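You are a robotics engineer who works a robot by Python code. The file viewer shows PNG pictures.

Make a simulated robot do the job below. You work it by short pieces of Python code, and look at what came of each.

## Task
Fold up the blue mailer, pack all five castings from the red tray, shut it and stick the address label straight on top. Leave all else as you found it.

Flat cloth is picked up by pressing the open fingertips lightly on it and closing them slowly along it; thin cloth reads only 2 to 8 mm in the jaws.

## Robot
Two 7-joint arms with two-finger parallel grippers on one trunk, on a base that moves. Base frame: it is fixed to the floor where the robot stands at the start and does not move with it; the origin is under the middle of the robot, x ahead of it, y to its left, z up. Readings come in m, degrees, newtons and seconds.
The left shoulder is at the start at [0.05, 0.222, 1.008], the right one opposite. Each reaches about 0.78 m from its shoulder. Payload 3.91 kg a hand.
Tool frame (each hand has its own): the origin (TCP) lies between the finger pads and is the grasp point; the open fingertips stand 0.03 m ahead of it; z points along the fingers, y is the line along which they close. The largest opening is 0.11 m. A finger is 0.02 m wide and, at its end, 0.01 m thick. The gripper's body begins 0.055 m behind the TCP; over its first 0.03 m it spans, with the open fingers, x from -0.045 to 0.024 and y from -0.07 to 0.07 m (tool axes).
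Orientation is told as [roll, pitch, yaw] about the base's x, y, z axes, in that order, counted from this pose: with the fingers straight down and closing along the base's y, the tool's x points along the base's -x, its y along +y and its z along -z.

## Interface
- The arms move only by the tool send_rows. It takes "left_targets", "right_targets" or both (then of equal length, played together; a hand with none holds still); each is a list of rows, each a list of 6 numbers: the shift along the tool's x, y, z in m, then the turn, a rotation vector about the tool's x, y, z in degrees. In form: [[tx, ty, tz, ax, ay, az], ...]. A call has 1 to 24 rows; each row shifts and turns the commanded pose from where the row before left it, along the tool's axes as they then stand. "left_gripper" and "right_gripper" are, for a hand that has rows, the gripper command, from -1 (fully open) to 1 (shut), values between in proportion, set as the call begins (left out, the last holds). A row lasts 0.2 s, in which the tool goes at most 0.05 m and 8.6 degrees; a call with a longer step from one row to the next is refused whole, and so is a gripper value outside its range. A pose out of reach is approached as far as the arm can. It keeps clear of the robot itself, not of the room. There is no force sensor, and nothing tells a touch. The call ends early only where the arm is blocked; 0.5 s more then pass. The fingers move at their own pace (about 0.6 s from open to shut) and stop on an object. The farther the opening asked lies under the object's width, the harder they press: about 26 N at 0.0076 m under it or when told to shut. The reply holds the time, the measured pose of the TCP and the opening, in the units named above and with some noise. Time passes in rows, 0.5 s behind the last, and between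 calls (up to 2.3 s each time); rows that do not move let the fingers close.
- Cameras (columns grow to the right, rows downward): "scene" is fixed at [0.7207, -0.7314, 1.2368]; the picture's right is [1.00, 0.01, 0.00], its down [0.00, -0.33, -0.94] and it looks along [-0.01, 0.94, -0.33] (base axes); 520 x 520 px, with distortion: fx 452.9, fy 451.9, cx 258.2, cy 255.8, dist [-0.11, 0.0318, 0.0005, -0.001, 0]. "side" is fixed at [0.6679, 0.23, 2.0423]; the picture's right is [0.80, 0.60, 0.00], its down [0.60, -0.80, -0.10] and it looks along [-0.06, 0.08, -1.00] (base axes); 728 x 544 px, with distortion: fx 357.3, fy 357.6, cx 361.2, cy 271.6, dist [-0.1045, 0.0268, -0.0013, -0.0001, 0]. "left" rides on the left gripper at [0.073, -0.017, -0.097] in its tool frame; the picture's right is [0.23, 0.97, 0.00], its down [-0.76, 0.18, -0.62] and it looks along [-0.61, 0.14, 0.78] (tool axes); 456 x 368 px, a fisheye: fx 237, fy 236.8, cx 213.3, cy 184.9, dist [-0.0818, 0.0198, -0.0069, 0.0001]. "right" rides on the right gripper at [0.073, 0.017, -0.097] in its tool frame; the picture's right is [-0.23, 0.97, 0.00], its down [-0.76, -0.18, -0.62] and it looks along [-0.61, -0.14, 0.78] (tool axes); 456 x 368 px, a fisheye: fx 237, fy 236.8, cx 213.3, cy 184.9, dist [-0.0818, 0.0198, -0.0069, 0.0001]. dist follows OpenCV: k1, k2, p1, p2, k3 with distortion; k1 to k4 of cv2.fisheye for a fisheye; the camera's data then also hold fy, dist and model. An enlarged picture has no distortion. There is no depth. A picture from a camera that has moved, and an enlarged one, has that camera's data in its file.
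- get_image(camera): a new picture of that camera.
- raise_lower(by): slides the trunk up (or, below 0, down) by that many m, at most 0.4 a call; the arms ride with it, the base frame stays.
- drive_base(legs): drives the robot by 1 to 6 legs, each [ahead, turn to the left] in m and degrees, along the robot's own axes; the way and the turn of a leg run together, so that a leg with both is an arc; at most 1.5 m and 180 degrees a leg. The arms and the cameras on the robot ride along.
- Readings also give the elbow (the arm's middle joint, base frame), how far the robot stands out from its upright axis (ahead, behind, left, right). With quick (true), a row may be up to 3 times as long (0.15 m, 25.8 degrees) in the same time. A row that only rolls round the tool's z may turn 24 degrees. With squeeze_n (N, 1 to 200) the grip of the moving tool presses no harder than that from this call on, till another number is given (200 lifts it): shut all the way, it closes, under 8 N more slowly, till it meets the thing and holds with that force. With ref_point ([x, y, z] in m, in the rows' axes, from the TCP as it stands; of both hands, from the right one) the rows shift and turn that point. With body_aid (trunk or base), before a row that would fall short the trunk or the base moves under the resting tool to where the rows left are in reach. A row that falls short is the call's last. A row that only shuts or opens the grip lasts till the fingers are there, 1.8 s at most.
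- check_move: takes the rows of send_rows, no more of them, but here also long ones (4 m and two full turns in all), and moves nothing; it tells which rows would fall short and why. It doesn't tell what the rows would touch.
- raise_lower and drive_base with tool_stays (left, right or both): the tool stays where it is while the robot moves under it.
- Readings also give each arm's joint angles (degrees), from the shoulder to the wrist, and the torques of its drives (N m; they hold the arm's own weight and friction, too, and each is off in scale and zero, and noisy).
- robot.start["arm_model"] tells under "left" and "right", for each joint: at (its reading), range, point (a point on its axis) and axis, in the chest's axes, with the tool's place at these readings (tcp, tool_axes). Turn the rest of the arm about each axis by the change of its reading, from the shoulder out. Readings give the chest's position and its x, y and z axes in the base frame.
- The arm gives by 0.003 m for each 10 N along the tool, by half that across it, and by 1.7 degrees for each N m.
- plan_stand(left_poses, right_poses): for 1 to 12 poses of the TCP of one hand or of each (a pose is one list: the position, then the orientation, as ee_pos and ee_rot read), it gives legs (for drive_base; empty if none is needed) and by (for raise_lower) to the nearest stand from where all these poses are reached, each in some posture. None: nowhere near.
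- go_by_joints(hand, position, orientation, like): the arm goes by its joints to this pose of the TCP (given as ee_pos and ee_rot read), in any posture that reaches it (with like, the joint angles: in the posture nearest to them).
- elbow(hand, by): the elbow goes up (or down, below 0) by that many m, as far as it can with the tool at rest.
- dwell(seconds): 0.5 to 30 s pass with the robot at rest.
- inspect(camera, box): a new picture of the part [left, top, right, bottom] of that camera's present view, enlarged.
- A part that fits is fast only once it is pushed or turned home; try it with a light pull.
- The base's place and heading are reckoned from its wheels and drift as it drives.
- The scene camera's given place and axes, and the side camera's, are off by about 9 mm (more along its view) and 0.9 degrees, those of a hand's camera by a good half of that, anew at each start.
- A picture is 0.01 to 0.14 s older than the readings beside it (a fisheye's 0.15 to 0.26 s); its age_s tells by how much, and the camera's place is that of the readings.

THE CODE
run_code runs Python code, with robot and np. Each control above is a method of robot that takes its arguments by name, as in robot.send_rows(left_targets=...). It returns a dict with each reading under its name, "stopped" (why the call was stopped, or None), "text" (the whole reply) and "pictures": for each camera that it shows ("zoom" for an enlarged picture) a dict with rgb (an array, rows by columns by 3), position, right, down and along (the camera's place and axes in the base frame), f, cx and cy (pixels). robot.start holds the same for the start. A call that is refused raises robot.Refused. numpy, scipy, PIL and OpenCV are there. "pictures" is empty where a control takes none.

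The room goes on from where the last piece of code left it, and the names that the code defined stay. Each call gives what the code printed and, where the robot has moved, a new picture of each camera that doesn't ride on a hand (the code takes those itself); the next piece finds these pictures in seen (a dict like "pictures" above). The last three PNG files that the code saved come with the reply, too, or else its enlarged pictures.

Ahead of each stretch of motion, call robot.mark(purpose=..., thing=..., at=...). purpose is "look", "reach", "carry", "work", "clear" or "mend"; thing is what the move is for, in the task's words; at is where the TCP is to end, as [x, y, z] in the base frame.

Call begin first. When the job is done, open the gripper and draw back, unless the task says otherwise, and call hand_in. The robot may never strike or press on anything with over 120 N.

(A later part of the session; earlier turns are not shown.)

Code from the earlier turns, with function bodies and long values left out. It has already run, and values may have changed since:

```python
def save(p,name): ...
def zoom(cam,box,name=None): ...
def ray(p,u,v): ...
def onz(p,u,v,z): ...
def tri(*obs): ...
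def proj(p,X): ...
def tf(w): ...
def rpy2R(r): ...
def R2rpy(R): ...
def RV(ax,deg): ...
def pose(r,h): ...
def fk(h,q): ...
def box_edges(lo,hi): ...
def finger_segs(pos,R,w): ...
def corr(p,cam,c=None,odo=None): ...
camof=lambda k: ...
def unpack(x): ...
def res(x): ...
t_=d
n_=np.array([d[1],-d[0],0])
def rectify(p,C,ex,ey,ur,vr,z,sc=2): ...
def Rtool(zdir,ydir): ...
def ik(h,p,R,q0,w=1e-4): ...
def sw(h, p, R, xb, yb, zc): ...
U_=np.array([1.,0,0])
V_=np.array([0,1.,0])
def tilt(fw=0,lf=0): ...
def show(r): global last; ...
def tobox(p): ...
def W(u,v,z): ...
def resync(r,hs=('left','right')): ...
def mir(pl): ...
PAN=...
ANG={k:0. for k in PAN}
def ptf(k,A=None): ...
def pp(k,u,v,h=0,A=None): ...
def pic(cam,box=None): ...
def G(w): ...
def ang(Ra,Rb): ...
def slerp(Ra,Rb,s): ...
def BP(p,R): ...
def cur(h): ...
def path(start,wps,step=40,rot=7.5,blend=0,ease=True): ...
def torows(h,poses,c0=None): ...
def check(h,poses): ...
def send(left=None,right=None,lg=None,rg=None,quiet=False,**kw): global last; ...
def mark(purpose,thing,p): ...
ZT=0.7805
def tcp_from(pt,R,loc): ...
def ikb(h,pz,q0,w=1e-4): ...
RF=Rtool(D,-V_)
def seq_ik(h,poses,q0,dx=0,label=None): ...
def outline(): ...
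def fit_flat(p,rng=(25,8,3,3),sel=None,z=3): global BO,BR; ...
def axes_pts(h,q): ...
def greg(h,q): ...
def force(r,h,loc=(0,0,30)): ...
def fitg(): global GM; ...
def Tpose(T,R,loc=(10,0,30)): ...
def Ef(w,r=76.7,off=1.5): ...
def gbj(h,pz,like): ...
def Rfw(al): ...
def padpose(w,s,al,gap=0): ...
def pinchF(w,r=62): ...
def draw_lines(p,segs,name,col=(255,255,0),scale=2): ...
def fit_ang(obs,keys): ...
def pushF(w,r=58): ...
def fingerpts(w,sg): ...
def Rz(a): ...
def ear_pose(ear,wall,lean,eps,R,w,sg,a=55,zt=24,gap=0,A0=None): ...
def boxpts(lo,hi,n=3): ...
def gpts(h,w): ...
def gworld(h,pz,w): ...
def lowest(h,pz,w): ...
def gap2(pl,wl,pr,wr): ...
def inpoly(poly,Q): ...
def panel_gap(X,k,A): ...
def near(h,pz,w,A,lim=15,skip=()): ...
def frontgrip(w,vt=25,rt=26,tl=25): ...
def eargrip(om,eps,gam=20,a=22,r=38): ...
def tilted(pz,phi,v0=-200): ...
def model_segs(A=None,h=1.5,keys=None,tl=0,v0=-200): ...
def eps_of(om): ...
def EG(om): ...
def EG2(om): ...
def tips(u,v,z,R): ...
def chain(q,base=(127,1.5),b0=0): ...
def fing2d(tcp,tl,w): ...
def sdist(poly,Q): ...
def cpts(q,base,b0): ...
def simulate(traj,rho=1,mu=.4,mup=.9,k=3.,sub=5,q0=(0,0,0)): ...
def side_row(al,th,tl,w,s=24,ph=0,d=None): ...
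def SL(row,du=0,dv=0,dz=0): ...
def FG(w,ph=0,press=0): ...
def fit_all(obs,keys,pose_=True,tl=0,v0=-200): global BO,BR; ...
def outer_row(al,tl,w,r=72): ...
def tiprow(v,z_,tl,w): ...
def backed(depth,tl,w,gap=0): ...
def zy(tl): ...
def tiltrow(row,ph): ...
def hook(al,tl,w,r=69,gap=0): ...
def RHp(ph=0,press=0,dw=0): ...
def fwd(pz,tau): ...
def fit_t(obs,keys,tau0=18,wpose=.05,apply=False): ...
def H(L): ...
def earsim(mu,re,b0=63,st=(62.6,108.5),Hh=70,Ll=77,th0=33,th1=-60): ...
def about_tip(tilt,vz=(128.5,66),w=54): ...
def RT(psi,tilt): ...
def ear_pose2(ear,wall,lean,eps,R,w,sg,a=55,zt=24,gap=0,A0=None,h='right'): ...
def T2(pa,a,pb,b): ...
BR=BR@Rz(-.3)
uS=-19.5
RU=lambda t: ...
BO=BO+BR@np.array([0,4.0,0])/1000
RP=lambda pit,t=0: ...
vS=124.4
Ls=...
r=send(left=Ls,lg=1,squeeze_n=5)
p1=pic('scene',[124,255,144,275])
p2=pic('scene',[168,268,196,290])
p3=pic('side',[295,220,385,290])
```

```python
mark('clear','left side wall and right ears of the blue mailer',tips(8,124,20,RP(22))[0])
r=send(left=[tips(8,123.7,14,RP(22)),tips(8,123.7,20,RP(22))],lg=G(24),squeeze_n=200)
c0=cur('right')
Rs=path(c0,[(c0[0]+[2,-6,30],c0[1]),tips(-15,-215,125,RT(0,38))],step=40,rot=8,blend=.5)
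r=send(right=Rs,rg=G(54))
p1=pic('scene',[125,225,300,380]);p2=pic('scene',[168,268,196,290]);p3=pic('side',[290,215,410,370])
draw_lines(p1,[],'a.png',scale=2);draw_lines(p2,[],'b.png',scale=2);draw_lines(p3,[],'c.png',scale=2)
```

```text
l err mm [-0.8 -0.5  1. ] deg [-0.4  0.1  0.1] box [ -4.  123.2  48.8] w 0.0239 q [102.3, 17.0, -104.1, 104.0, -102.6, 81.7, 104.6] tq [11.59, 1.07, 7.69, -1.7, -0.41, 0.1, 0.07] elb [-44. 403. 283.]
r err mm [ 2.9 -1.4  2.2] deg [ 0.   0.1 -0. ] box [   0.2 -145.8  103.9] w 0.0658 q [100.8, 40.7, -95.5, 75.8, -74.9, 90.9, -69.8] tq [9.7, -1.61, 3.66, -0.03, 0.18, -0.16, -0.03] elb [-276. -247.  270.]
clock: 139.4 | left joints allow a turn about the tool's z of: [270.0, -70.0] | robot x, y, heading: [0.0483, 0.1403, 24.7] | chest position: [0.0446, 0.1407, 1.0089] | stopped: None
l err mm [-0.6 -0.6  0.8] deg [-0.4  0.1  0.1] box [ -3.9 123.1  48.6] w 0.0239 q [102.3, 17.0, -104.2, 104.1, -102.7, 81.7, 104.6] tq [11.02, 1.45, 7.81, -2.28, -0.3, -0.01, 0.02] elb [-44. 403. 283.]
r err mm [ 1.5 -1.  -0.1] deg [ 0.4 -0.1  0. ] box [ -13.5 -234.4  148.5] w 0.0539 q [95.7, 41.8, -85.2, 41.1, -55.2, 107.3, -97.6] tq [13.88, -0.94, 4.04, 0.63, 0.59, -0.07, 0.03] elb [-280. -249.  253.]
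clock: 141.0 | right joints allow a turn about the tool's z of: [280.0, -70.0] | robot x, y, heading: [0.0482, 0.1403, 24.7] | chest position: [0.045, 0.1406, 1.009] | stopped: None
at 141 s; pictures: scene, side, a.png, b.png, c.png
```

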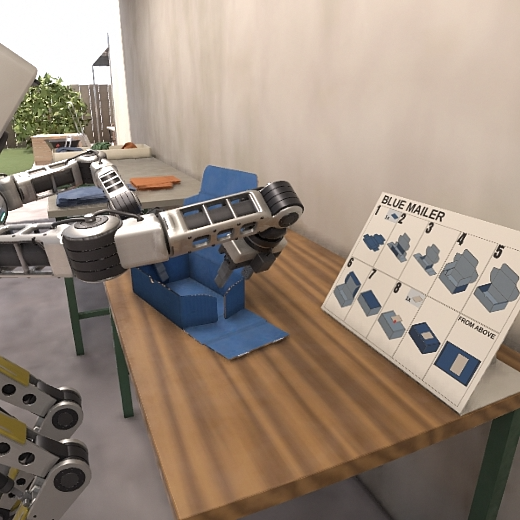

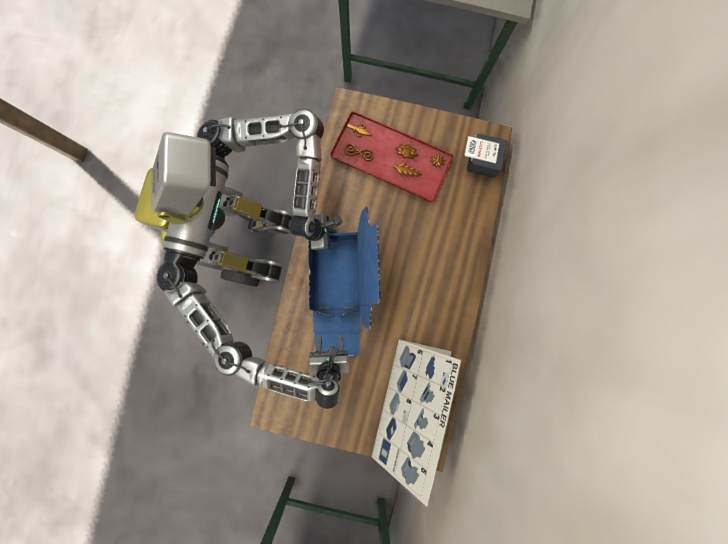

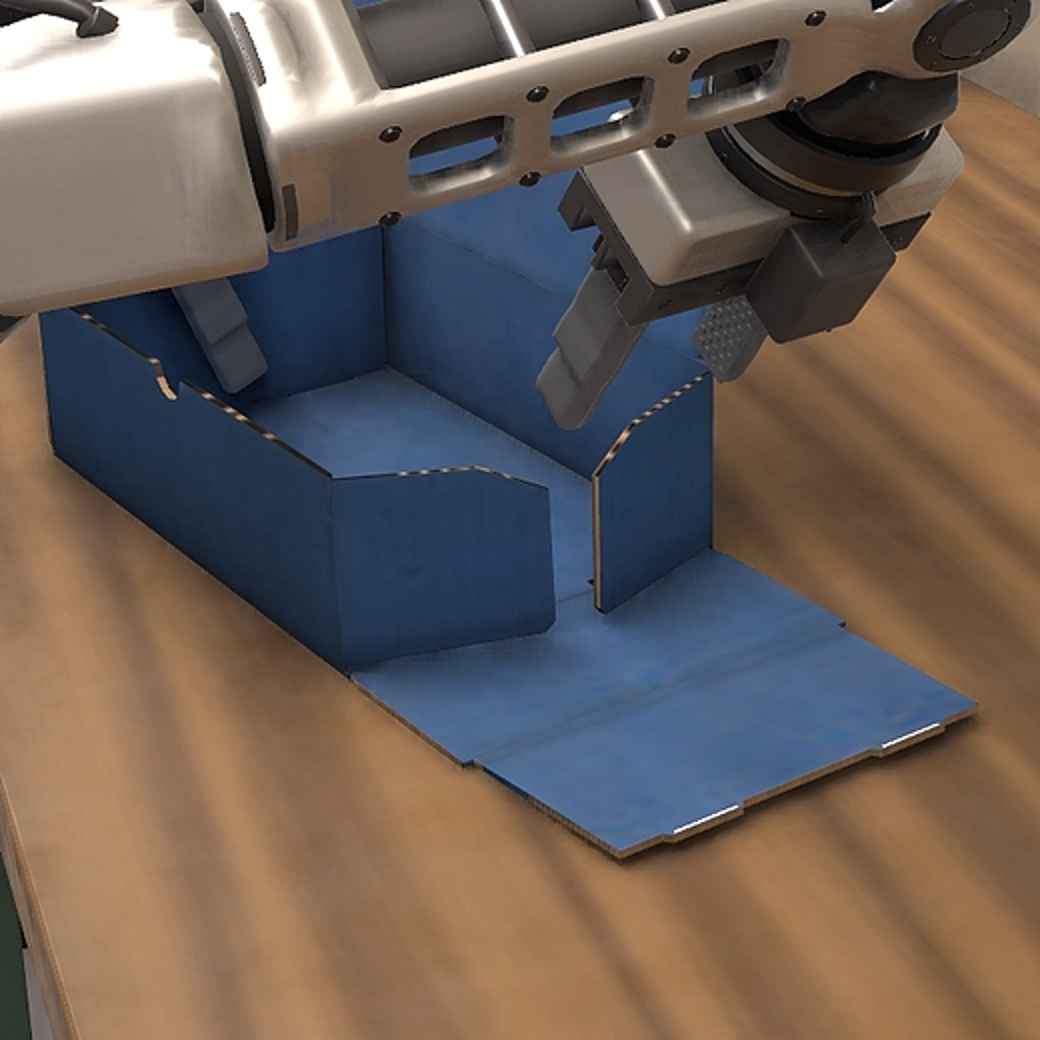

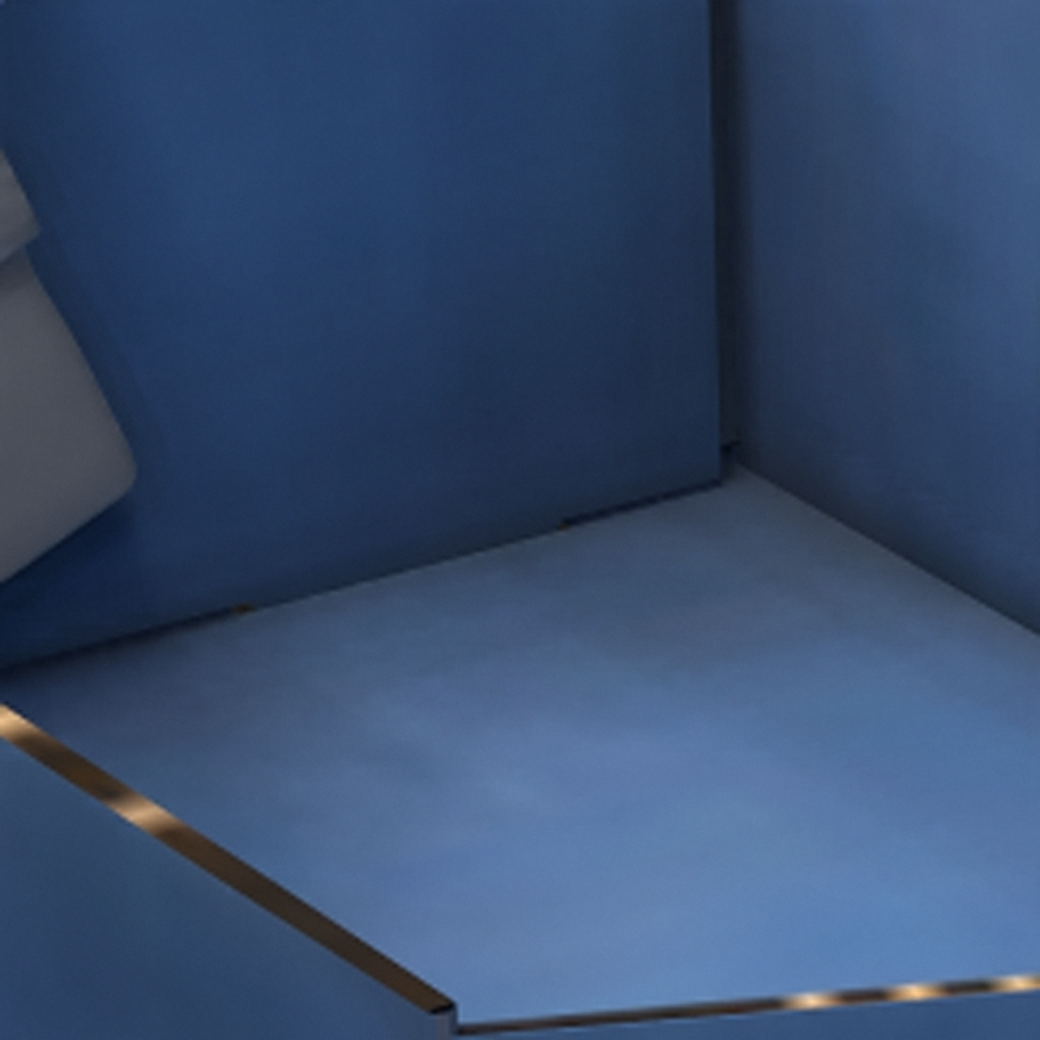

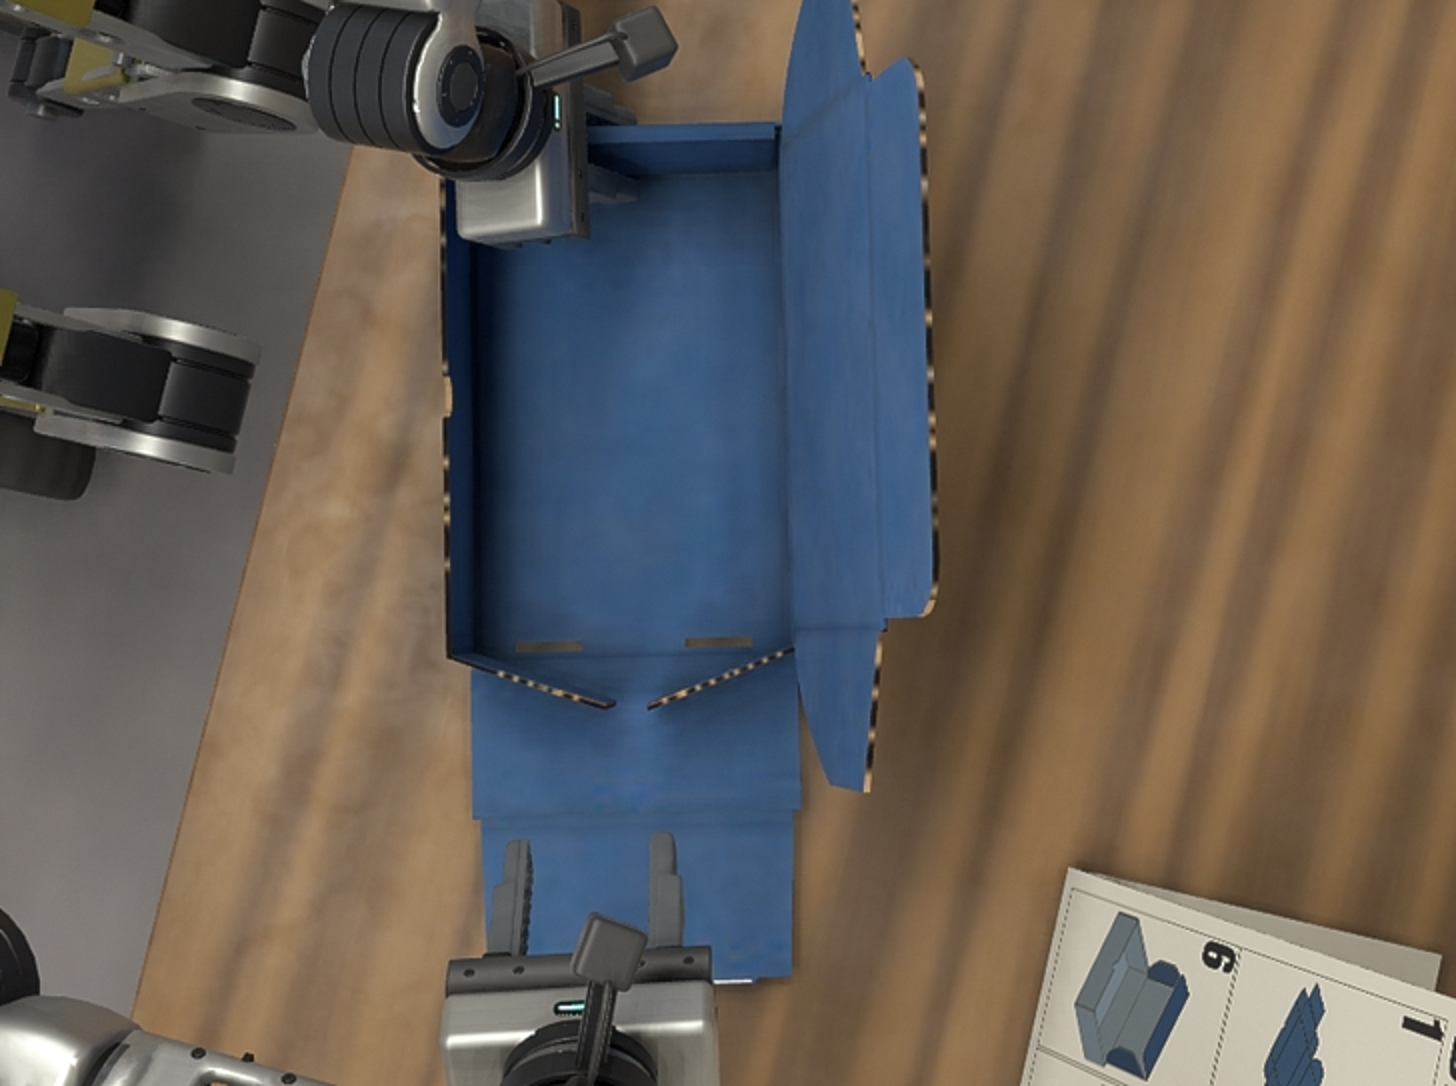

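```python
ANG.update(front=89,back=89,lid=-14,outL=90,topL=90,inL=90,efL=90,ebL=90,efR=68,ebR=68)
obs=H([(p3,'base',-43,-121,1.5,549,646),(p3,'base',43,-121,1.5,719,642),(p3,'outR',-82.3,-206.3,1.5,473,818),(p3,'outR',82.3,-206.3,1.5,800,809),(p3,'front',-158,-125,0,449,657),(p3,'outL',82.3,206.3,-1.5,783,122),(p3,'lid',317.5,117,0,869,76),(p3,'lid',317.5,-117,0,885,630),(p3,'efR',-142,-202,0,614,706),(p3,'ebR',142,-202,0,649,708),(p3,'front',-158,10,0,445,378),(p3,'front',-158,-10,0,446,417),
(p1,'front',-81.3,125,-1.5,54,452),(p1,'front',-158,-125,0,330,476),(p1,'front',-81.3,-125,-1.5,347,676),(p1,'back',159,-125,0,709,372),(p1,'base',81.3,-126,1.5,713,548),(p1,'outR',-82.3,-206.3,1.5,465,762),(p1,'outR',82.3,-206.3,1.5,845,623),(p1,'efR',-142,-202,0,547,489),(p1,'ebR',142,-202,0,596,473)])
fit_all(obs,['front','back','lid','efR','ebR'])
print(tf(BO),np.degrees(np.arctan2(BR[1,0],BR[0,0])),cur('left'))
draw_lines(p1,model_segs(ANG),'a.png',scale=2);draw_lines(p3,model_segs(ANG),'b.png',scale=2)
```

```text
shift [ 4.2 -1.6 -1.5] {'front': 89.5, 'back': 89.3, 'lid': -13.3, 'efR': 70.9, 'ebR': 68.8} res mm [-0.4  0.4 -0.4  0.1 -0.1  0.8  0.1  0.9  0.4  0.8 -0.6  0.6 -0.1 -0.6  0.1  0.3 -2.5 -0.3 -1.9  1.   0.6 -0.9  0.4  0.3  0.  -0.1  1.1 -0.6 -1.4 -1.6  0.9
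 -3.3  0.  -1.2 -0.2 -1.2 -0.1 -1.9  1.4 -2.1 -0.3 -0.1]
[0.5895 0.0235 0.7805] 38.81895843972309 (array([-10.6853, 125.0731,  47.8155]), array([[ 0.9269,  0.0262,  0.3745],
       [ 0.0243, -0.9997,  0.0098],
       [ 0.3746,  0.    , -0.9272]]))
at 141 s; pictures: a.png, b.png
```

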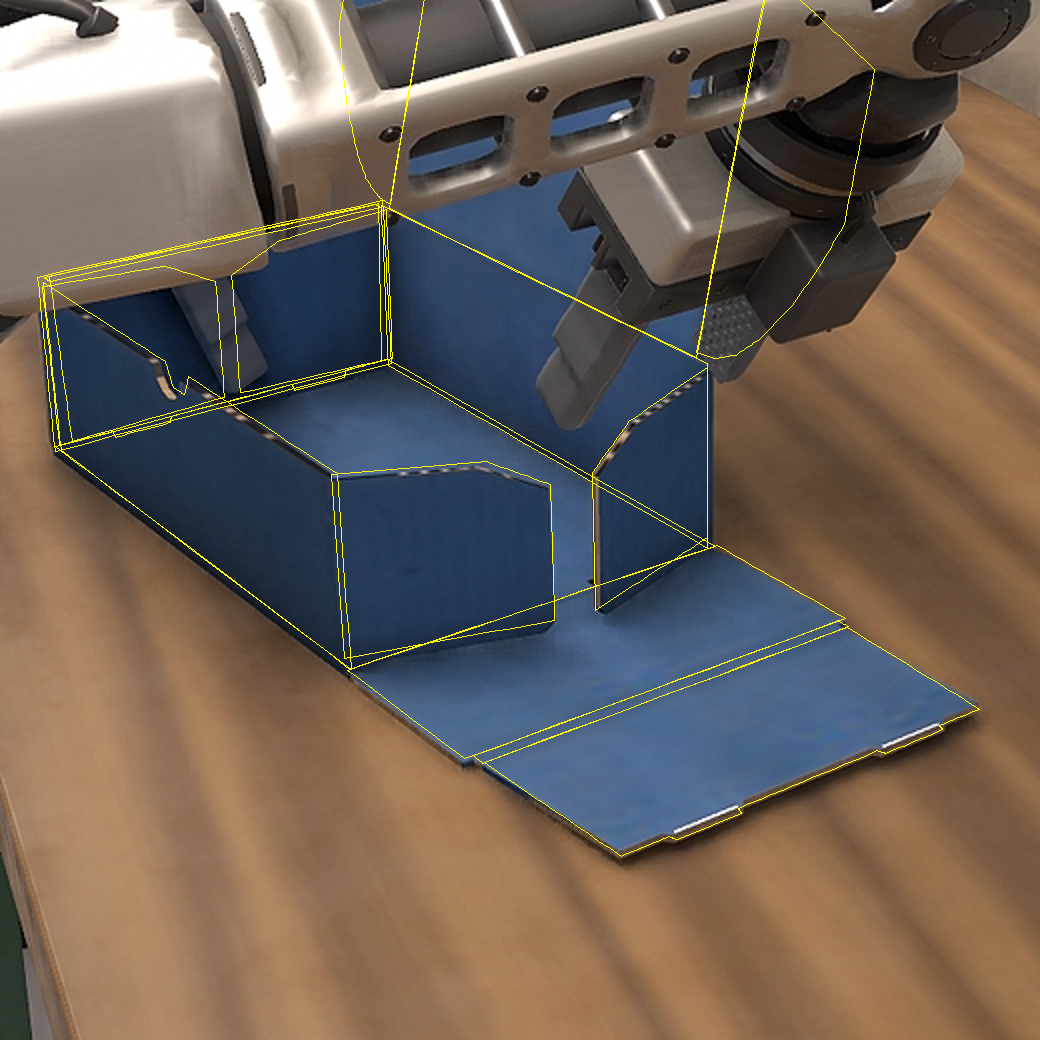

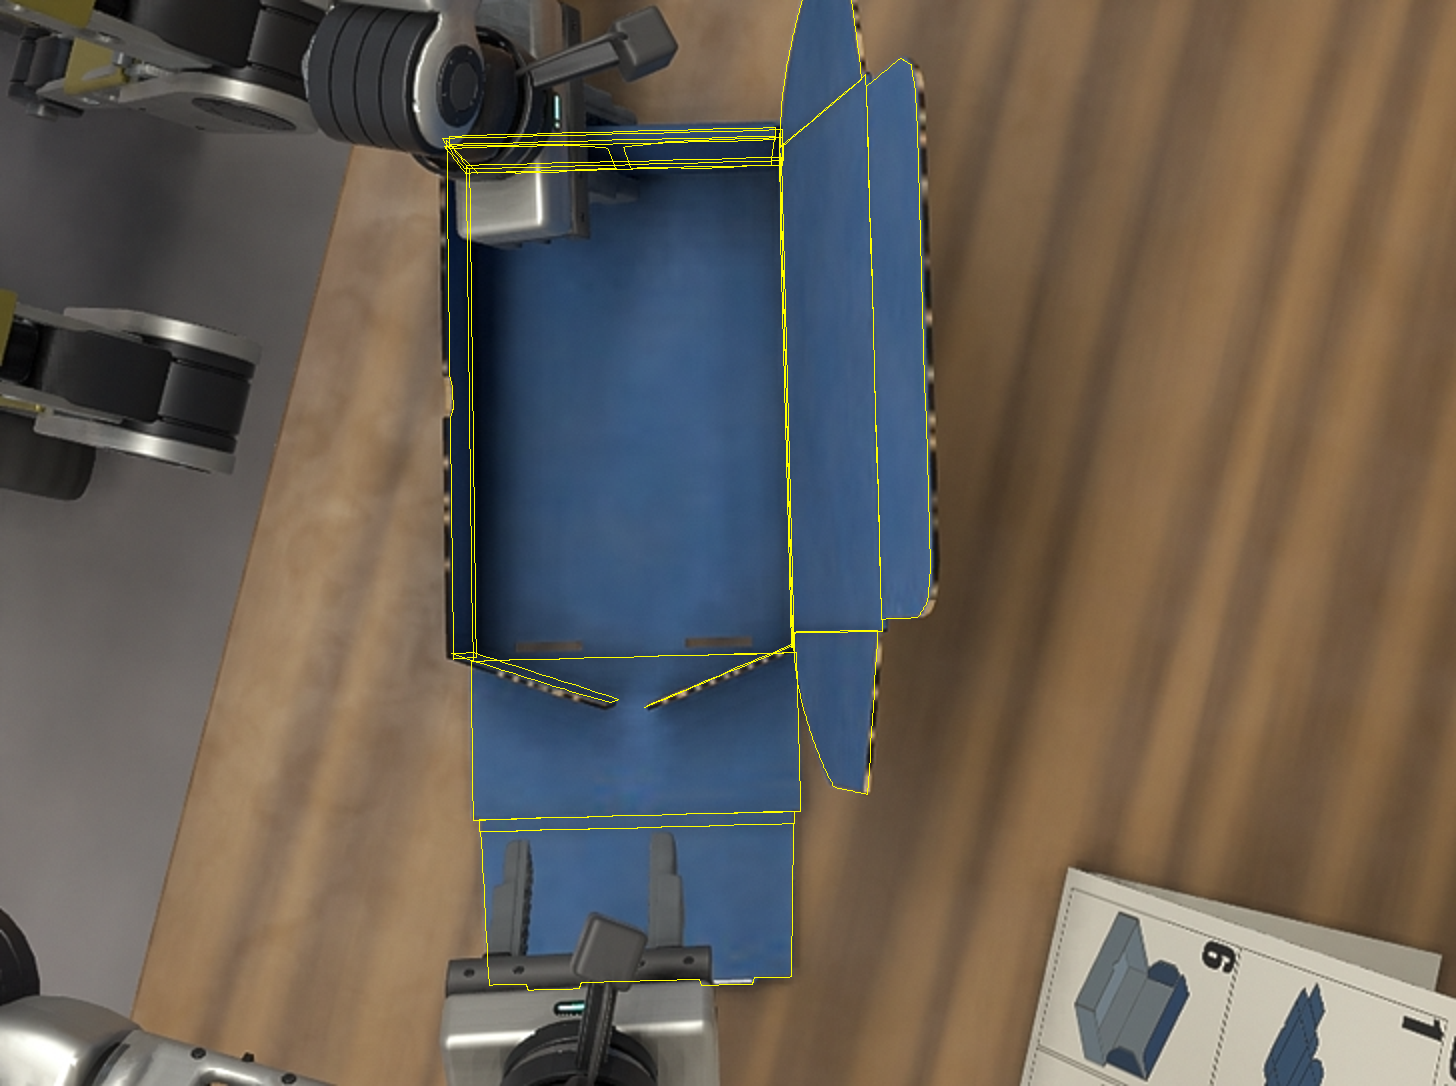

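```python
for vt in(-70,-64,-58):
    pz=tips(0,vt,24,RT(0,55))
    print(vt,[(e,round(min(panel_gap(X,'efR',dict(ANG,efR=e)) for X in gworld('right',pz,110).values()),1)) for e in(162,165,168,171)],near('right',pz,110,dict(ANG,efR=168,ebR=168),lim=10),lowest('right',pz,110))
R55=RT(0,55)
P=path(cur('right'),[tips(-3,-200,50,RT(0,51)),tips(0,-165,26,R55),tips(0,-135,24,R55,)+(25,),tips(0,-64,24,R55)+(25,)],step=40,blend=.5)
for pz in P: print(np.round(pz[0]+30*pz[1][:,2]),near('right',pz,54,ANG,lim=8))
check('right',P)
```

```text
-70 [(162, np.float64(-1.5)), (165, np.float64(-0.0)), (168, np.float64(2.2)), (171, np.float64(4.2))] {'fing-efR': 2, 'fing-ebR': 2, 'body-front': 8, 'body-back': 8, 'body-efR': 7, 'body-ebR': 8, 'body-flR': 9} {'fing': 15, 'body': 38, 'wrist': 71, 'cam': 147}
-64 [(162, np.float64(-1.5)), (165, np.float64(-1.4)), (168, np.float64(0.9)), (171, np.float64(3.3))] {'fing-efR': 0, 'fing-ebR': 1, 'body-front': 8, 'body-back': 8, 'body-lid': 9, 'body-efR': 6, 'body-ebR': 6, 'body-flR': 9} {'fing': 15, 'body': 38, 'wrist': 71, 'cam': 147}
-58 [(162, np.float64(-1.5)), (165, np.float64(-1.5)), (168, np.float64(-0.3)), (171, np.float64(2.3))] {'fing-efR': 0, 'fing-ebR': 0, 'body-front': 8, 'body-back': 8, 'body-lid': 9, 'body-efR': 5, 'body-ebR': 5, 'body-flR': 9} {'fing': 15, 'body': 38, 'wrist': 71, 'cam': 147}
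[ -11. -211.  110.] {}
[  -7. -205.   76.] {}
[  -3. -192.   47.] {}
[  -0. -165.   29.] {}
[  -0. -142.   25.] {'fing-efR': -1, 'fing-ebR': 0}
[  -0. -119.   24.] {'fing-efR': -1, 'fing-ebR': -1}
[ -0. -97.  24.] {'fing-efR': -1, 'fing-ebR': -1, 'body-efR': 4, 'body-ebR': 3}
[ -0. -74.  24.] {'fing-efR': 0, 'fing-ebR': 1, 'body-efR': -1, 'body-ebR': 0}
[ -0. -64.  24.] {'body-efR': 0, 'body-ebR': 0}
check right every row is in reach
at 141 s; pictures: scene, side
```

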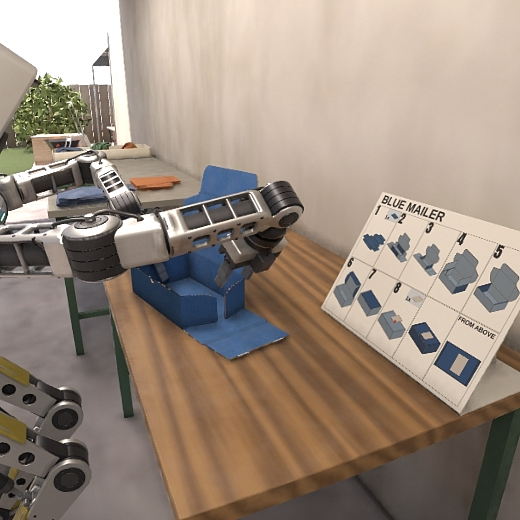

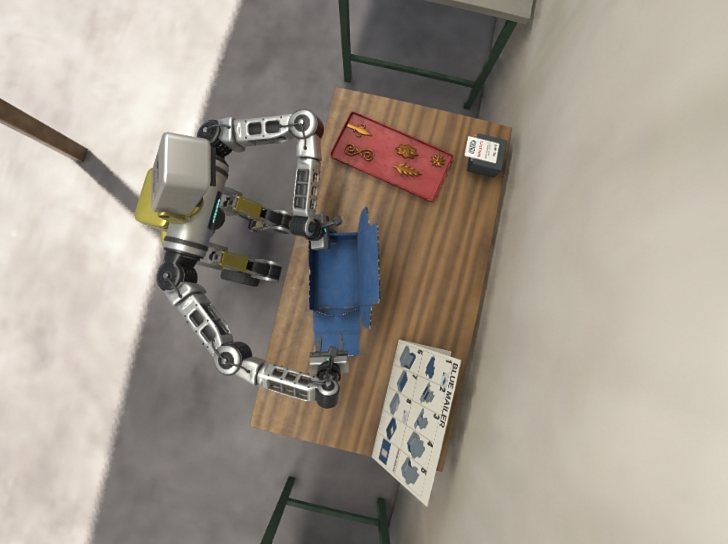

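```python
LH=tips(0.5,124.8,20,RP(22))
mark('work','right ears of the blue mailer',P[-1][0])
r=send(left=[LH],right=P,lg=1)
r=send(right=[P[-1],P[-1],P[-1]],rg=-1);print(force(r,'left'),force(r,'right'))
p3=pic('side',[290,215,410,370]);p2=pic('right')
A=dict(ANG,efR=167,ebR=167)
draw_lines(p3,model_segs(A),'a.png',scale=2);draw_lines(p2,model_segs(A),'b.png',scale=2)
```

```text
l err mm [0.6 1.  0.8] deg [-0.2  0.1  0.2] box [-10.2 125.8  48.6] w 0.0092 q [102.3, 17.3, -104.1, 104.2, -102.8, 81.2, 103.1] tq [10.9, 1.49, 8.22, -2.25, -0.13, -0.27, -0.06] elb [-59. 405. 283.]
r err mm [ 0.8 -0.3  0.1] deg [-0.1  0.  -0. ] box [  0.8 -88.8  41.3] w 0.0539 q [76.6, 42.8, -81.4, 64.3, -43.4, 81.8, -90.0] tq [12.88, 1.13, 5.76, 1.05, 0.88, -0.12, -0.09] elb [-285. -261.  176.]
clock: 143.2 | left joints allow a turn about the tool's z of: [270.0, -70.0] | right joints allow a turn about the tool's z of: [290.0, -90.0] | robot x, y, heading: [0.0482, 0.1403, 24.7] | chest position: [0.045, 0.1402, 1.0081] | stopped: None
l err mm [0.5 0.7 0.8] deg [-0.2  0.1  0.1] box [-10.2 125.5  48.6] w 0.0092 q [102.3, 17.2, -104.1, 104.2, -102.8, 81.2, 103.0] tq [10.92, 2.24, 7.2, -1.95, -0.25, 0.24, 0.07] elb [-59. 405. 283.]
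r err mm [ 0.7 -0.6 -0. ] deg [-0.   0.1  0.3] box [  0.7 -89.1  41.2] w 0.1097 q [76.5, 42.7, -81.3, 64.1, -43.3, 81.9, -90.2] tq [13.66, 1.02, 5.64, 0.53, 0.79, -0.04, -0.04] elb [-285. -261.  176.]
clock: 144.8 | right joints allow a turn about the tool's z of: [290.0, -90.0] | robot x, y, heading: [0.0482, 0.1403, 24.7] | chest position: [0.0451, 0.1401, 1.0081] | stopped: None
(array([-0.4, -1. ,  1.1]), array([ 0.29, -1.02, -0.65,  0.65, -0.11,  0.07, -0.07])) (array([-0.1, -0.3,  1.2]), array([ 0.12, -0.23,  0.9 ,  0.53, -0.14,  0.03,  0.04]))
at 145 s; pictures: scene, side, a.png, b.png
```

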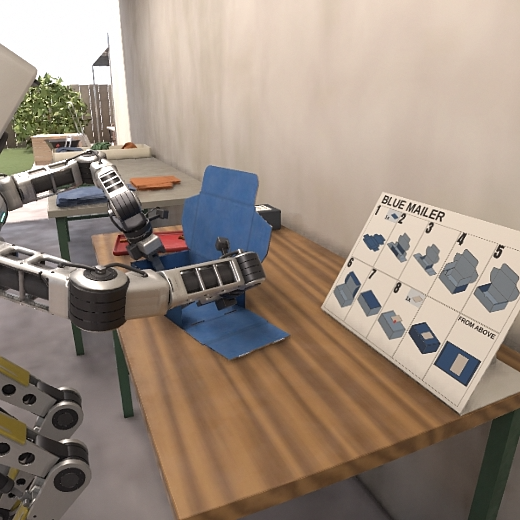

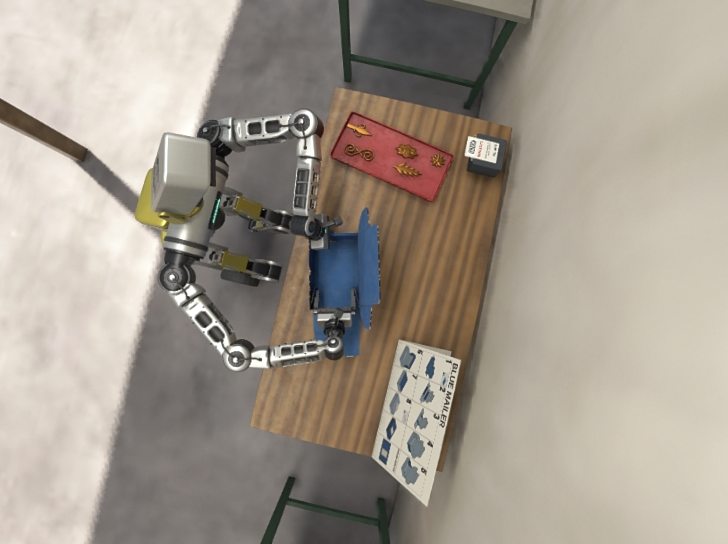

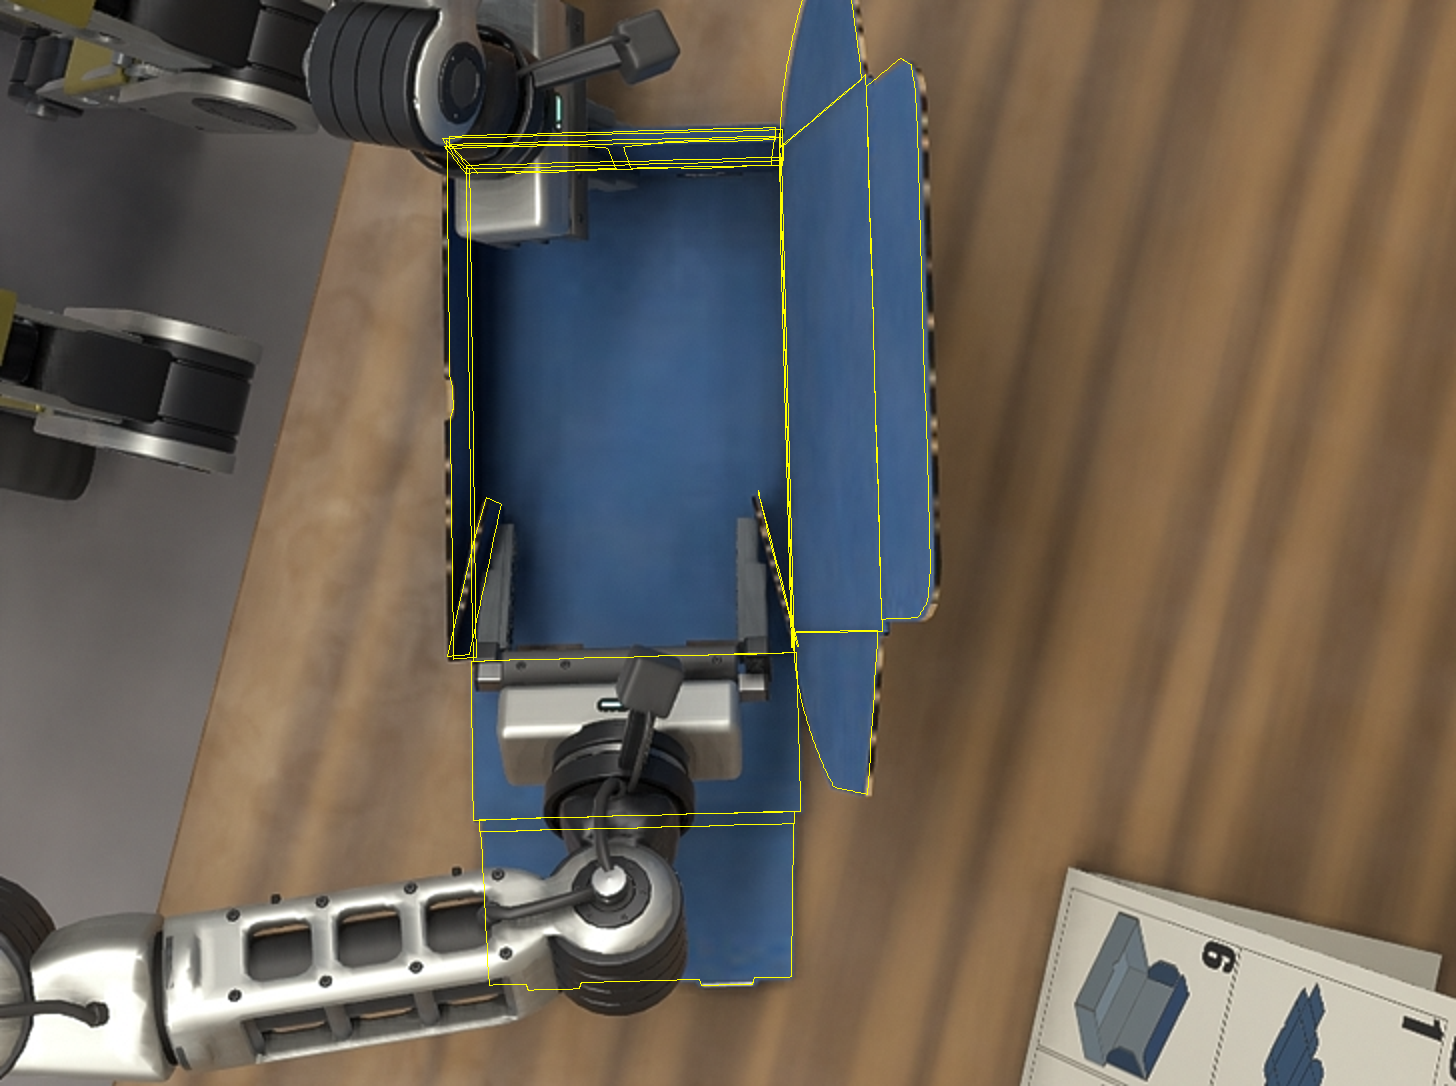

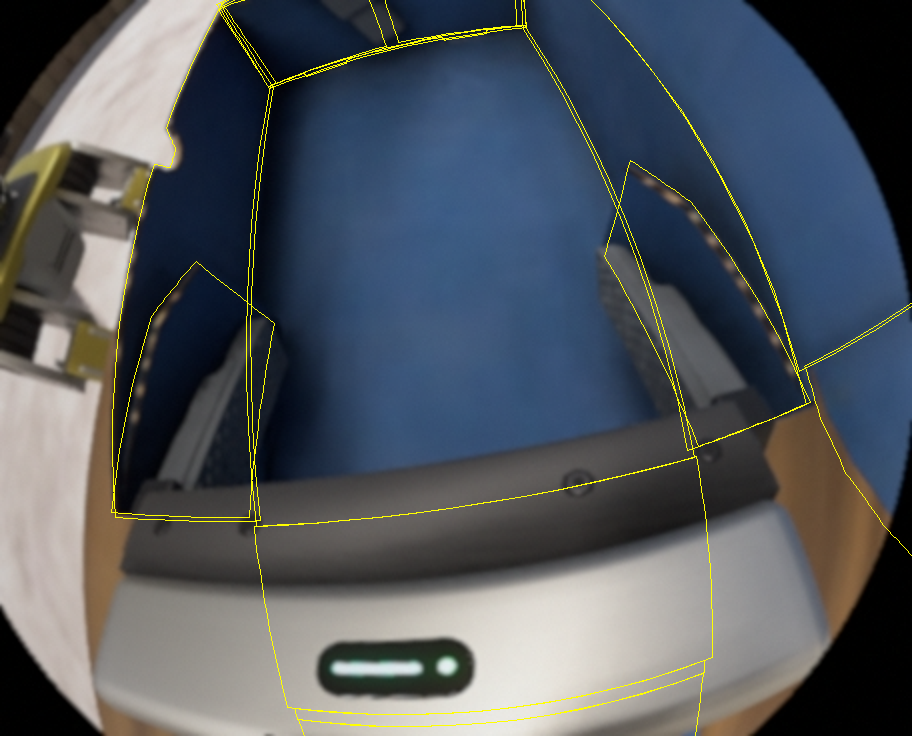

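```python
tilted.__defaults__=(-128.5,)
w5=54
rowsB=[(tiprow(312,-26,79,w5),14),(tiprow(285,-22,79,w5),14),(tiprow(263,-10,80,w5),14),(tiprow(246,14,81,w5),14),(tiprow(226,36,82,w5),13.5),(tiprow(205,52,82,w5),12.5),(hook(12,80,w5,r=70,gap=4),11),
(hook(22,76,w5,r=67),8.5),(hook(34,71,w5,r=66),6),(hook(47,65,w5,r=66),3.5),(hook(60,58,w5,r=66),1.5),(hook(71,51,w5,r=66),.3),(hook(80,44,w5,r=66),0),(hook(85,37,w5,r=66),0),(hook(87,30,w5,r=66),0),(hook(87.5,23,w5,r=66),0)]
TR=[tiltrow(r_,ph) for r_,ph in rowsB]
o=simulate(TR,rho=.4,mu=.45,mup=1.)
for t,s in zip(TR[1:],o): print(np.round(t,1),np.round(s,1))
```

```text
[319.5  58.3  65.   54.   14. ] [ -3.1  -3.6   7.4 -99.   72.3]
[294.9  63.9  66.   54.   14. ] [  7.5 -19.2   2.2  76.   65.2]
[272.2  82.4  67.   54.   14. ] [ 34.6 -55.8  -7.2  76.   65.3]
[248.   94.9  68.5  54.   13.5] [ 54.9 -75.8  -7.4  76.   65.2]
[225.6  99.4  69.5  54.   12.5] [ 72.6 -90.2  -5.2  76.   65.1]
[206.9 108.5  69.   54.   11. ] [ 88.  -92.5   6.5  76.   65.2]
[199.8 108.4  67.5  54.    8.5] [ 93.6 -87.4  14.7  76.   64.8]
[192.7 106.6  65.   54.    6. ] [ 97.  -79.7  23.3  76.   59.5]
[183.1 105.1  61.5  54.    3.5] [ 91.2 -45.7  49.  -99.   47.1]
[169.8 104.5  56.5  54.    1.5] [88.3 -1.1 88.7 26.  32.6]
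[155.7 104.8  50.7  54.    0.3] [ 90.3  24.4 115.   28.   23.2]
[141.4 106.6  44.   54.    0. ] [ 90.4  47.6 137.9  29.   13.3]
[130.7 107.3  37.   54.    0. ] [ 90.5  61.9 152.5  34.    7.8]
[123.6 106.8  30.   54.    0. ] [ 90.4  72.  162.4  38.    5.4]
[118.2 105.5  23.   54.    0. ] [ 90.4  80.5 170.9  40.    4.8]
at 145 s; pictures: none, as the robot has not moved
```

```python
rowsB=[(tiprow(312,-26,79,w5),14),(tiprow(276,-22,79,w5),14),(tiprow(272,0,80,w5),14),(tiprow(266,22,81,w5),14),(tiprow(252,43,82,w5),13.7),(tiprow(232,57,82,w5),13),(tiprow(208,62,82,w5),12),(hook(12,80,w5,r=70,gap=4),10.5),
(hook(22,76,w5,r=67),8.5),(hook(34,71,w5,r=66),6),(hook(47,65,w5,r=66),3.5),(hook(60,58,w5,r=66),1.5),(hook(71,51,w5,r=66),.3),(hook(80,44,w5,r=66),0),(hook(85,37,w5,r=66),0),(hook(87,30,w5,r=66),0),(hook(87.5,23,w5,r=66),0)]
TR=[tiltrow(r_,ph) for r_,ph in rowsB]
for rho in(.3,.7):
  o=simulate(TR,rho=rho,mu=.5,mup=1.)
  for t,s in zip(TR[1:],o): print(np.round(t,1),np.round(s,1))
```

```text
[310.8  56.1  65.   54.   14. ] [ -3.1  -4.8   6.1 -99.   69. ]
[301.2  75.8  66.   54.   14. ] [-0.3  3.5 17.1 76.  65.5]
[289.7  95.   67.   54.   14. ] [ 3.4 14.  31.4 59.  64.3]
[271.2 109.2  68.3  54.   13.7] [ 7.4 29.5 50.7 50.  56.1]
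[249.9 113.4  69.   54.   13. ] [12.7 45.7 71.4 42.  41.5]
[227.3 106.7  70.   54.   12. ] [ 11.8  81.6 105.4  37.   21.3]
[207.9 105.5  69.5  54.   10.5] [ 22.6  98.9 132.   30.   18.3]
[199.8 108.4  67.5  54.    8.5] [ 34.6  90.8 133.9  30.   16.1]
[192.7 106.6  65.   54.    6. ] [ 40.8  88.7 135.5  37.    9.3]
[183.1 105.1  61.5  54.    3.5] [ 46.7  88.7 138.8  45.    1.2]
[169.8 104.5  56.5  54.    1.5] [ 59.6  82.2 143.3  44.    1.1]
[155.7 104.8  50.7  54.    0.3] [ 70.6  77.6 148.6  43.    1.1]
[141.4 106.6  44.   54.    0. ] [ 79.6  75.4 155.   42.    1.1]
[130.7 107.3  37.   54.    0. ] [ 84.8  77.2 162.   42.    1.3]
[123.6 106.8  30.   54.    0. ] [ 86.9  82.7 169.5  43.    1.3]
[118.2 105.5  23.   54.    0. ] [ 87.3  89.9 177.2  45.    1.3]
[310.8  56.1  65.   54.   14. ] [ -3.1  -2.1   8.9 -99.   72.6]
[301.2  75.8  66.   54.   14. ] [ 0.2  2.4 16.6 76.  65.5]
[289.7  95.   67.   54.   14. ] [ 5.6  8.9 28.5 58.  64.8]
[271.2 109.2  68.3  54.   13.7] [12.5 17.  43.3 50.  59.7]
[249.9 113.4  69.   54.   13. ] [20.7 24.6 58.3 35.  51. ]
[227.3 106.7  70.   54.   12. ] [33.  23.1 68.1 17.  50. ]
[207.9 105.5  69.5  54.   10.5] [48.4 19.7 78.7  8.  46. ]
[199.8 108.4  67.5  54.    8.5] [57.2 23.6 89.2 13.  39.8]
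[192.7 106.6  65.   54.    6. ] [ 63.8  30.8 100.7  16.   34.1]
[183.1 105.1  61.5  54.    3.5] [ 70.   39.7 113.2  22.   27.2]
[169.8 104.5  56.5  54.    1.5] [ 77.6  44.2 123.4  27.   21.4]
[155.7 104.8  50.7  54.    0.3] [ 86.6  42.6 129.5  24.   19.2]
[141.4 106.6  44.   54.    0. ] [ 90.3  54.  144.2  29.   13.3]
[130.7 107.3  37.   54.    0. ] [ 90.4  67.7 158.1  35.    7.7]
[123.6 106.8  30.   54.    0. ] [ 90.4  77.7 168.1  38.    5.4]
[118.2 105.5  23.   54.    0. ] [ 90.4  86.2 176.7  41.    4.9]
at 145 s; pictures: none, as the robot has not moved
```

```python
BO1,BR1=BO.copy(),BR.copy()
yawT=np.degrees(np.arctan2(n_[1],n_[0]))
BO2=np.array([*(0.64*np.array(n_[:2])+0.115*np.array(t_[:2])),ZT]);BR2=Rz(yawT)
def to2(pz):
    p=BO1+BR1@np.array(pz[0])/1000;return (BR2.T@(p-BO2)*1000,BR2.T@BR1@pz[1])
box0=to2((np.zeros(3),np.eye(3)))
BO,BR=BO2,BR2
def compose(a,b): return (a[0]+a[1]@np.array(b[0]),a[1]@b[1])
def inv(a): return (-a[1].T@a[0],a[1].T)
def btilt(ph,lift=0):
    f=tilted((np.zeros(3),np.eye(3)),-ph,128.5);return (f[0]+[0,0,lift],f[1])
uR=-24
def SR(row,du=0,dv=0,dz=0): return (np.array([uR+du,-row[0]-dv,row[1]+dz]),RV(U_,row[2])@RF)
sm=lambda s:(lambda x:x*x*(3-2*x))(np.clip(s,0,1))
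def boxat(k):
    s=sm((k-4)/8);ph=14*sm((k-5)/9);lift=4*np.sin(np.pi*np.clip((k-3.5)/9.5,0,1))**.5
    b=(box0[0]*(1-s),slerp(box0[1],np.eye(3),s));return compose(b,btilt(ph,lift))
c0=cur('right');Wt=SR(TR[0])
o1=to2(tips(0,-120,55,R55));o2=to2(tips(-5,-175,105,R55))
mid=(np.array([-22,-345,165.]),slerp(o2[1],Wt[1],.62))
Rs=path(c0,[o1,o2,mid,(Wt[0]+[0,-14,40],slerp(o2[1],Wt[1],.97)),Wt],step=42,rot=8.2,blend=.5)
Ls=[compose(boxat(k+1),LH) for k in range(len(Rs))]
A=dict(ANG,efR=95,ebR=95)
for k,(l,rr) in enumerate(zip(Ls,Rs)):
    print(k,np.round(l[0]),np.round(rr[0]),near('right',compose(inv(boxat(k+1)),rr),54,A,lim=22),min(lowest('right',rr,54).values()))
check('left',Ls);check('right',Rs)
qs=seq_ik('right',[SR(t) for t in TR[::3]]+[tips(uR,-124,12,RF)],[80,50,-80,60,-50,90,0])
```

```text
0 [-92.  27.  48.] [ -24. -195.   51.] {'fing-efR': -1, 'fing-ebR': -1, 'body-efR': 15, 'body-ebR': 15} 25
1 [-92.  27.  48.] [ -15. -230.   73.] {'fing-efR': 0, 'fing-ebR': 0} 47
2 [-92.  27.  48.] [ -10. -261.   99.] {} 73
3 [-92.  27.  49.] [  -6. -286.  122.] {} 95
4 [-89.  31.  51.] [  -8. -295.  129.] {} 99
5 [-80.  43.  51.] [ -10. -303.  135.] {} 102
6 [-67.  60.  52.] [ -13. -311.  140.] {} 105
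7 [-52.  80.  52.] [ -15. -319.  146.] {} 109
8 [-37.  99.  52.] [ -17. -327.  152.] {} 112
9 [-24. 117.  52.] [ -19. -335.  158.] {} 116
10 [-14. 129.  51.] [ -21. -343.  163.] {} 119
11 [-11. 135.  50.] [ -22. -348.  154.] {} 109
12 [-11. 136.  47.] [ -23. -351.  139.] {} 93
13 [-11. 136.  47.] [ -23. -355.  124.] {} 77
14 [-11. 136.  47.] [ -24. -359.  108.] {} 62
15 [-11. 136.  47.] [ -24. -354.   81.] {} 35
16 [-11. 136.  47.] [ -24. -347.   61.] {} 16
check left every row is in reach
check right every row is in reach
0 [ 72.  53. -73.  45. -35.  96.  -9.] 0.0 [-304. -454.  173.]
1 [ 73.  56. -72.  60. -33.  86.   0.] 0.0 [-313. -463.  179.]
2 [ 72.  54. -71.  70. -32.  77.   5.] 0.0 [-308. -458.  175.]
3 [ 75.  53. -74.  75. -37.  71.  11.] 0.0 [-299. -452.  182.]
4 [ 83.  49. -80.  81. -50.  69.  25.] 0.0 [-279. -437.  206.]
5 [ 94.  39. -89.  82. -65.  74.  41.] 0.0 [-247. -400.  247.]
6 [  98.   26. -102.   79.  -81.   83.   52.] 0.0 [-215. -338.  263.]
at 145 s; pictures: scene, side
```

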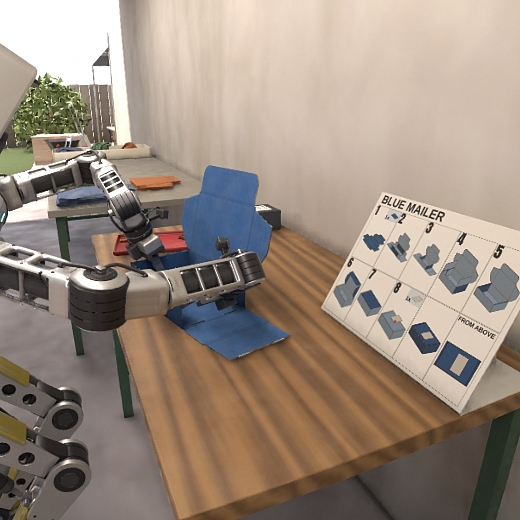

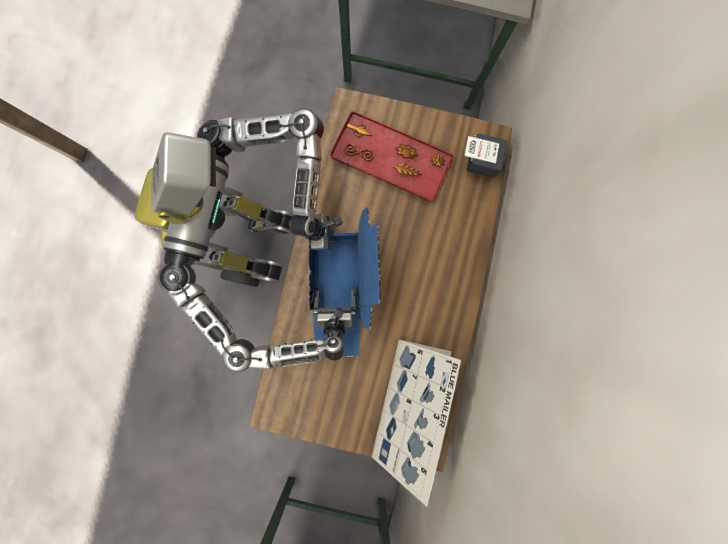

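```python
mark('reach','right side wall of the blue mailer',Wt[0])
r=send(left=Ls,right=Rs,rg=G(w5));print(force(r,'left'),force(r,'right'))
def segsB(A,b,keys=None,h=1.5):
    out=[]
    for k in (keys or PAN):
        c=[W(*(b[0]+b[1]@pp(k,u,v,h,A))) for u,v in PAN[k][3]];out+=[(c[i],c[(i+1)%len(c)]) for i in range(len(c))]
    return out
A=dict(ANG,efR=90,ebR=90)
p1=pic('scene',[110,170,330,390]);p3=pic('side',[290,185,440,345]);p2=pic('right')
draw_lines(p1,segsB(A,btilt(14)),'a.png',scale=2);draw_lines(p3,segsB(A,btilt(14)),'b.png',scale=2);draw_lines(p2,segsB(A,btilt(14)),'c.png',scale=2)
```

```text
l err mm [-0.1 -0.8  0.5] deg [0.  0.  0.1] box [-10.9 135.7  47.8] w 0.0092 q [96.6, 42.3, -100.5, 98.8, -98.1, 60.1, 62.2] tq [10.24, 0.17, 7.76, -1.33, -0.07, -0.68, 0.07] elb [-260.  403.  250.]
r err mm [-1.4  2.  -2.3] deg [-0.   0.4  0.1] box [ -25.4 -344.7   58.7] w 0.054 q [78.3, 53.8, -87.9, 45.1, -25.9, 93.7, -12.6] tq [12.53, 1.95, 4.57, -0.06, 0.8, 0.15, -0.09] elb [-300. -458.  189.]
clock: 148.7 | left joints allow a turn about the tool's z of: [230.0, -110.0] | right joints allow a turn about the tool's z of: [200.0, -160.0] | robot x, y, heading: [0.0483, 0.1403, 24.7] | chest position: [0.045, 0.1401, 1.0079] | stopped: None
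(array([-2.3,  2. ,  4.5]), array([ 0.89, -1.05, -0.98,  0.71, -0.15,  0.08, -0.09])) (array([ 0.2, -0.1,  1. ]), array([ 0.28, -0.21,  0.77,  0.11, -0.13,  0.02,  0.03]))
at 149 s; pictures: scene, side, a.png, b.png, c.png
```

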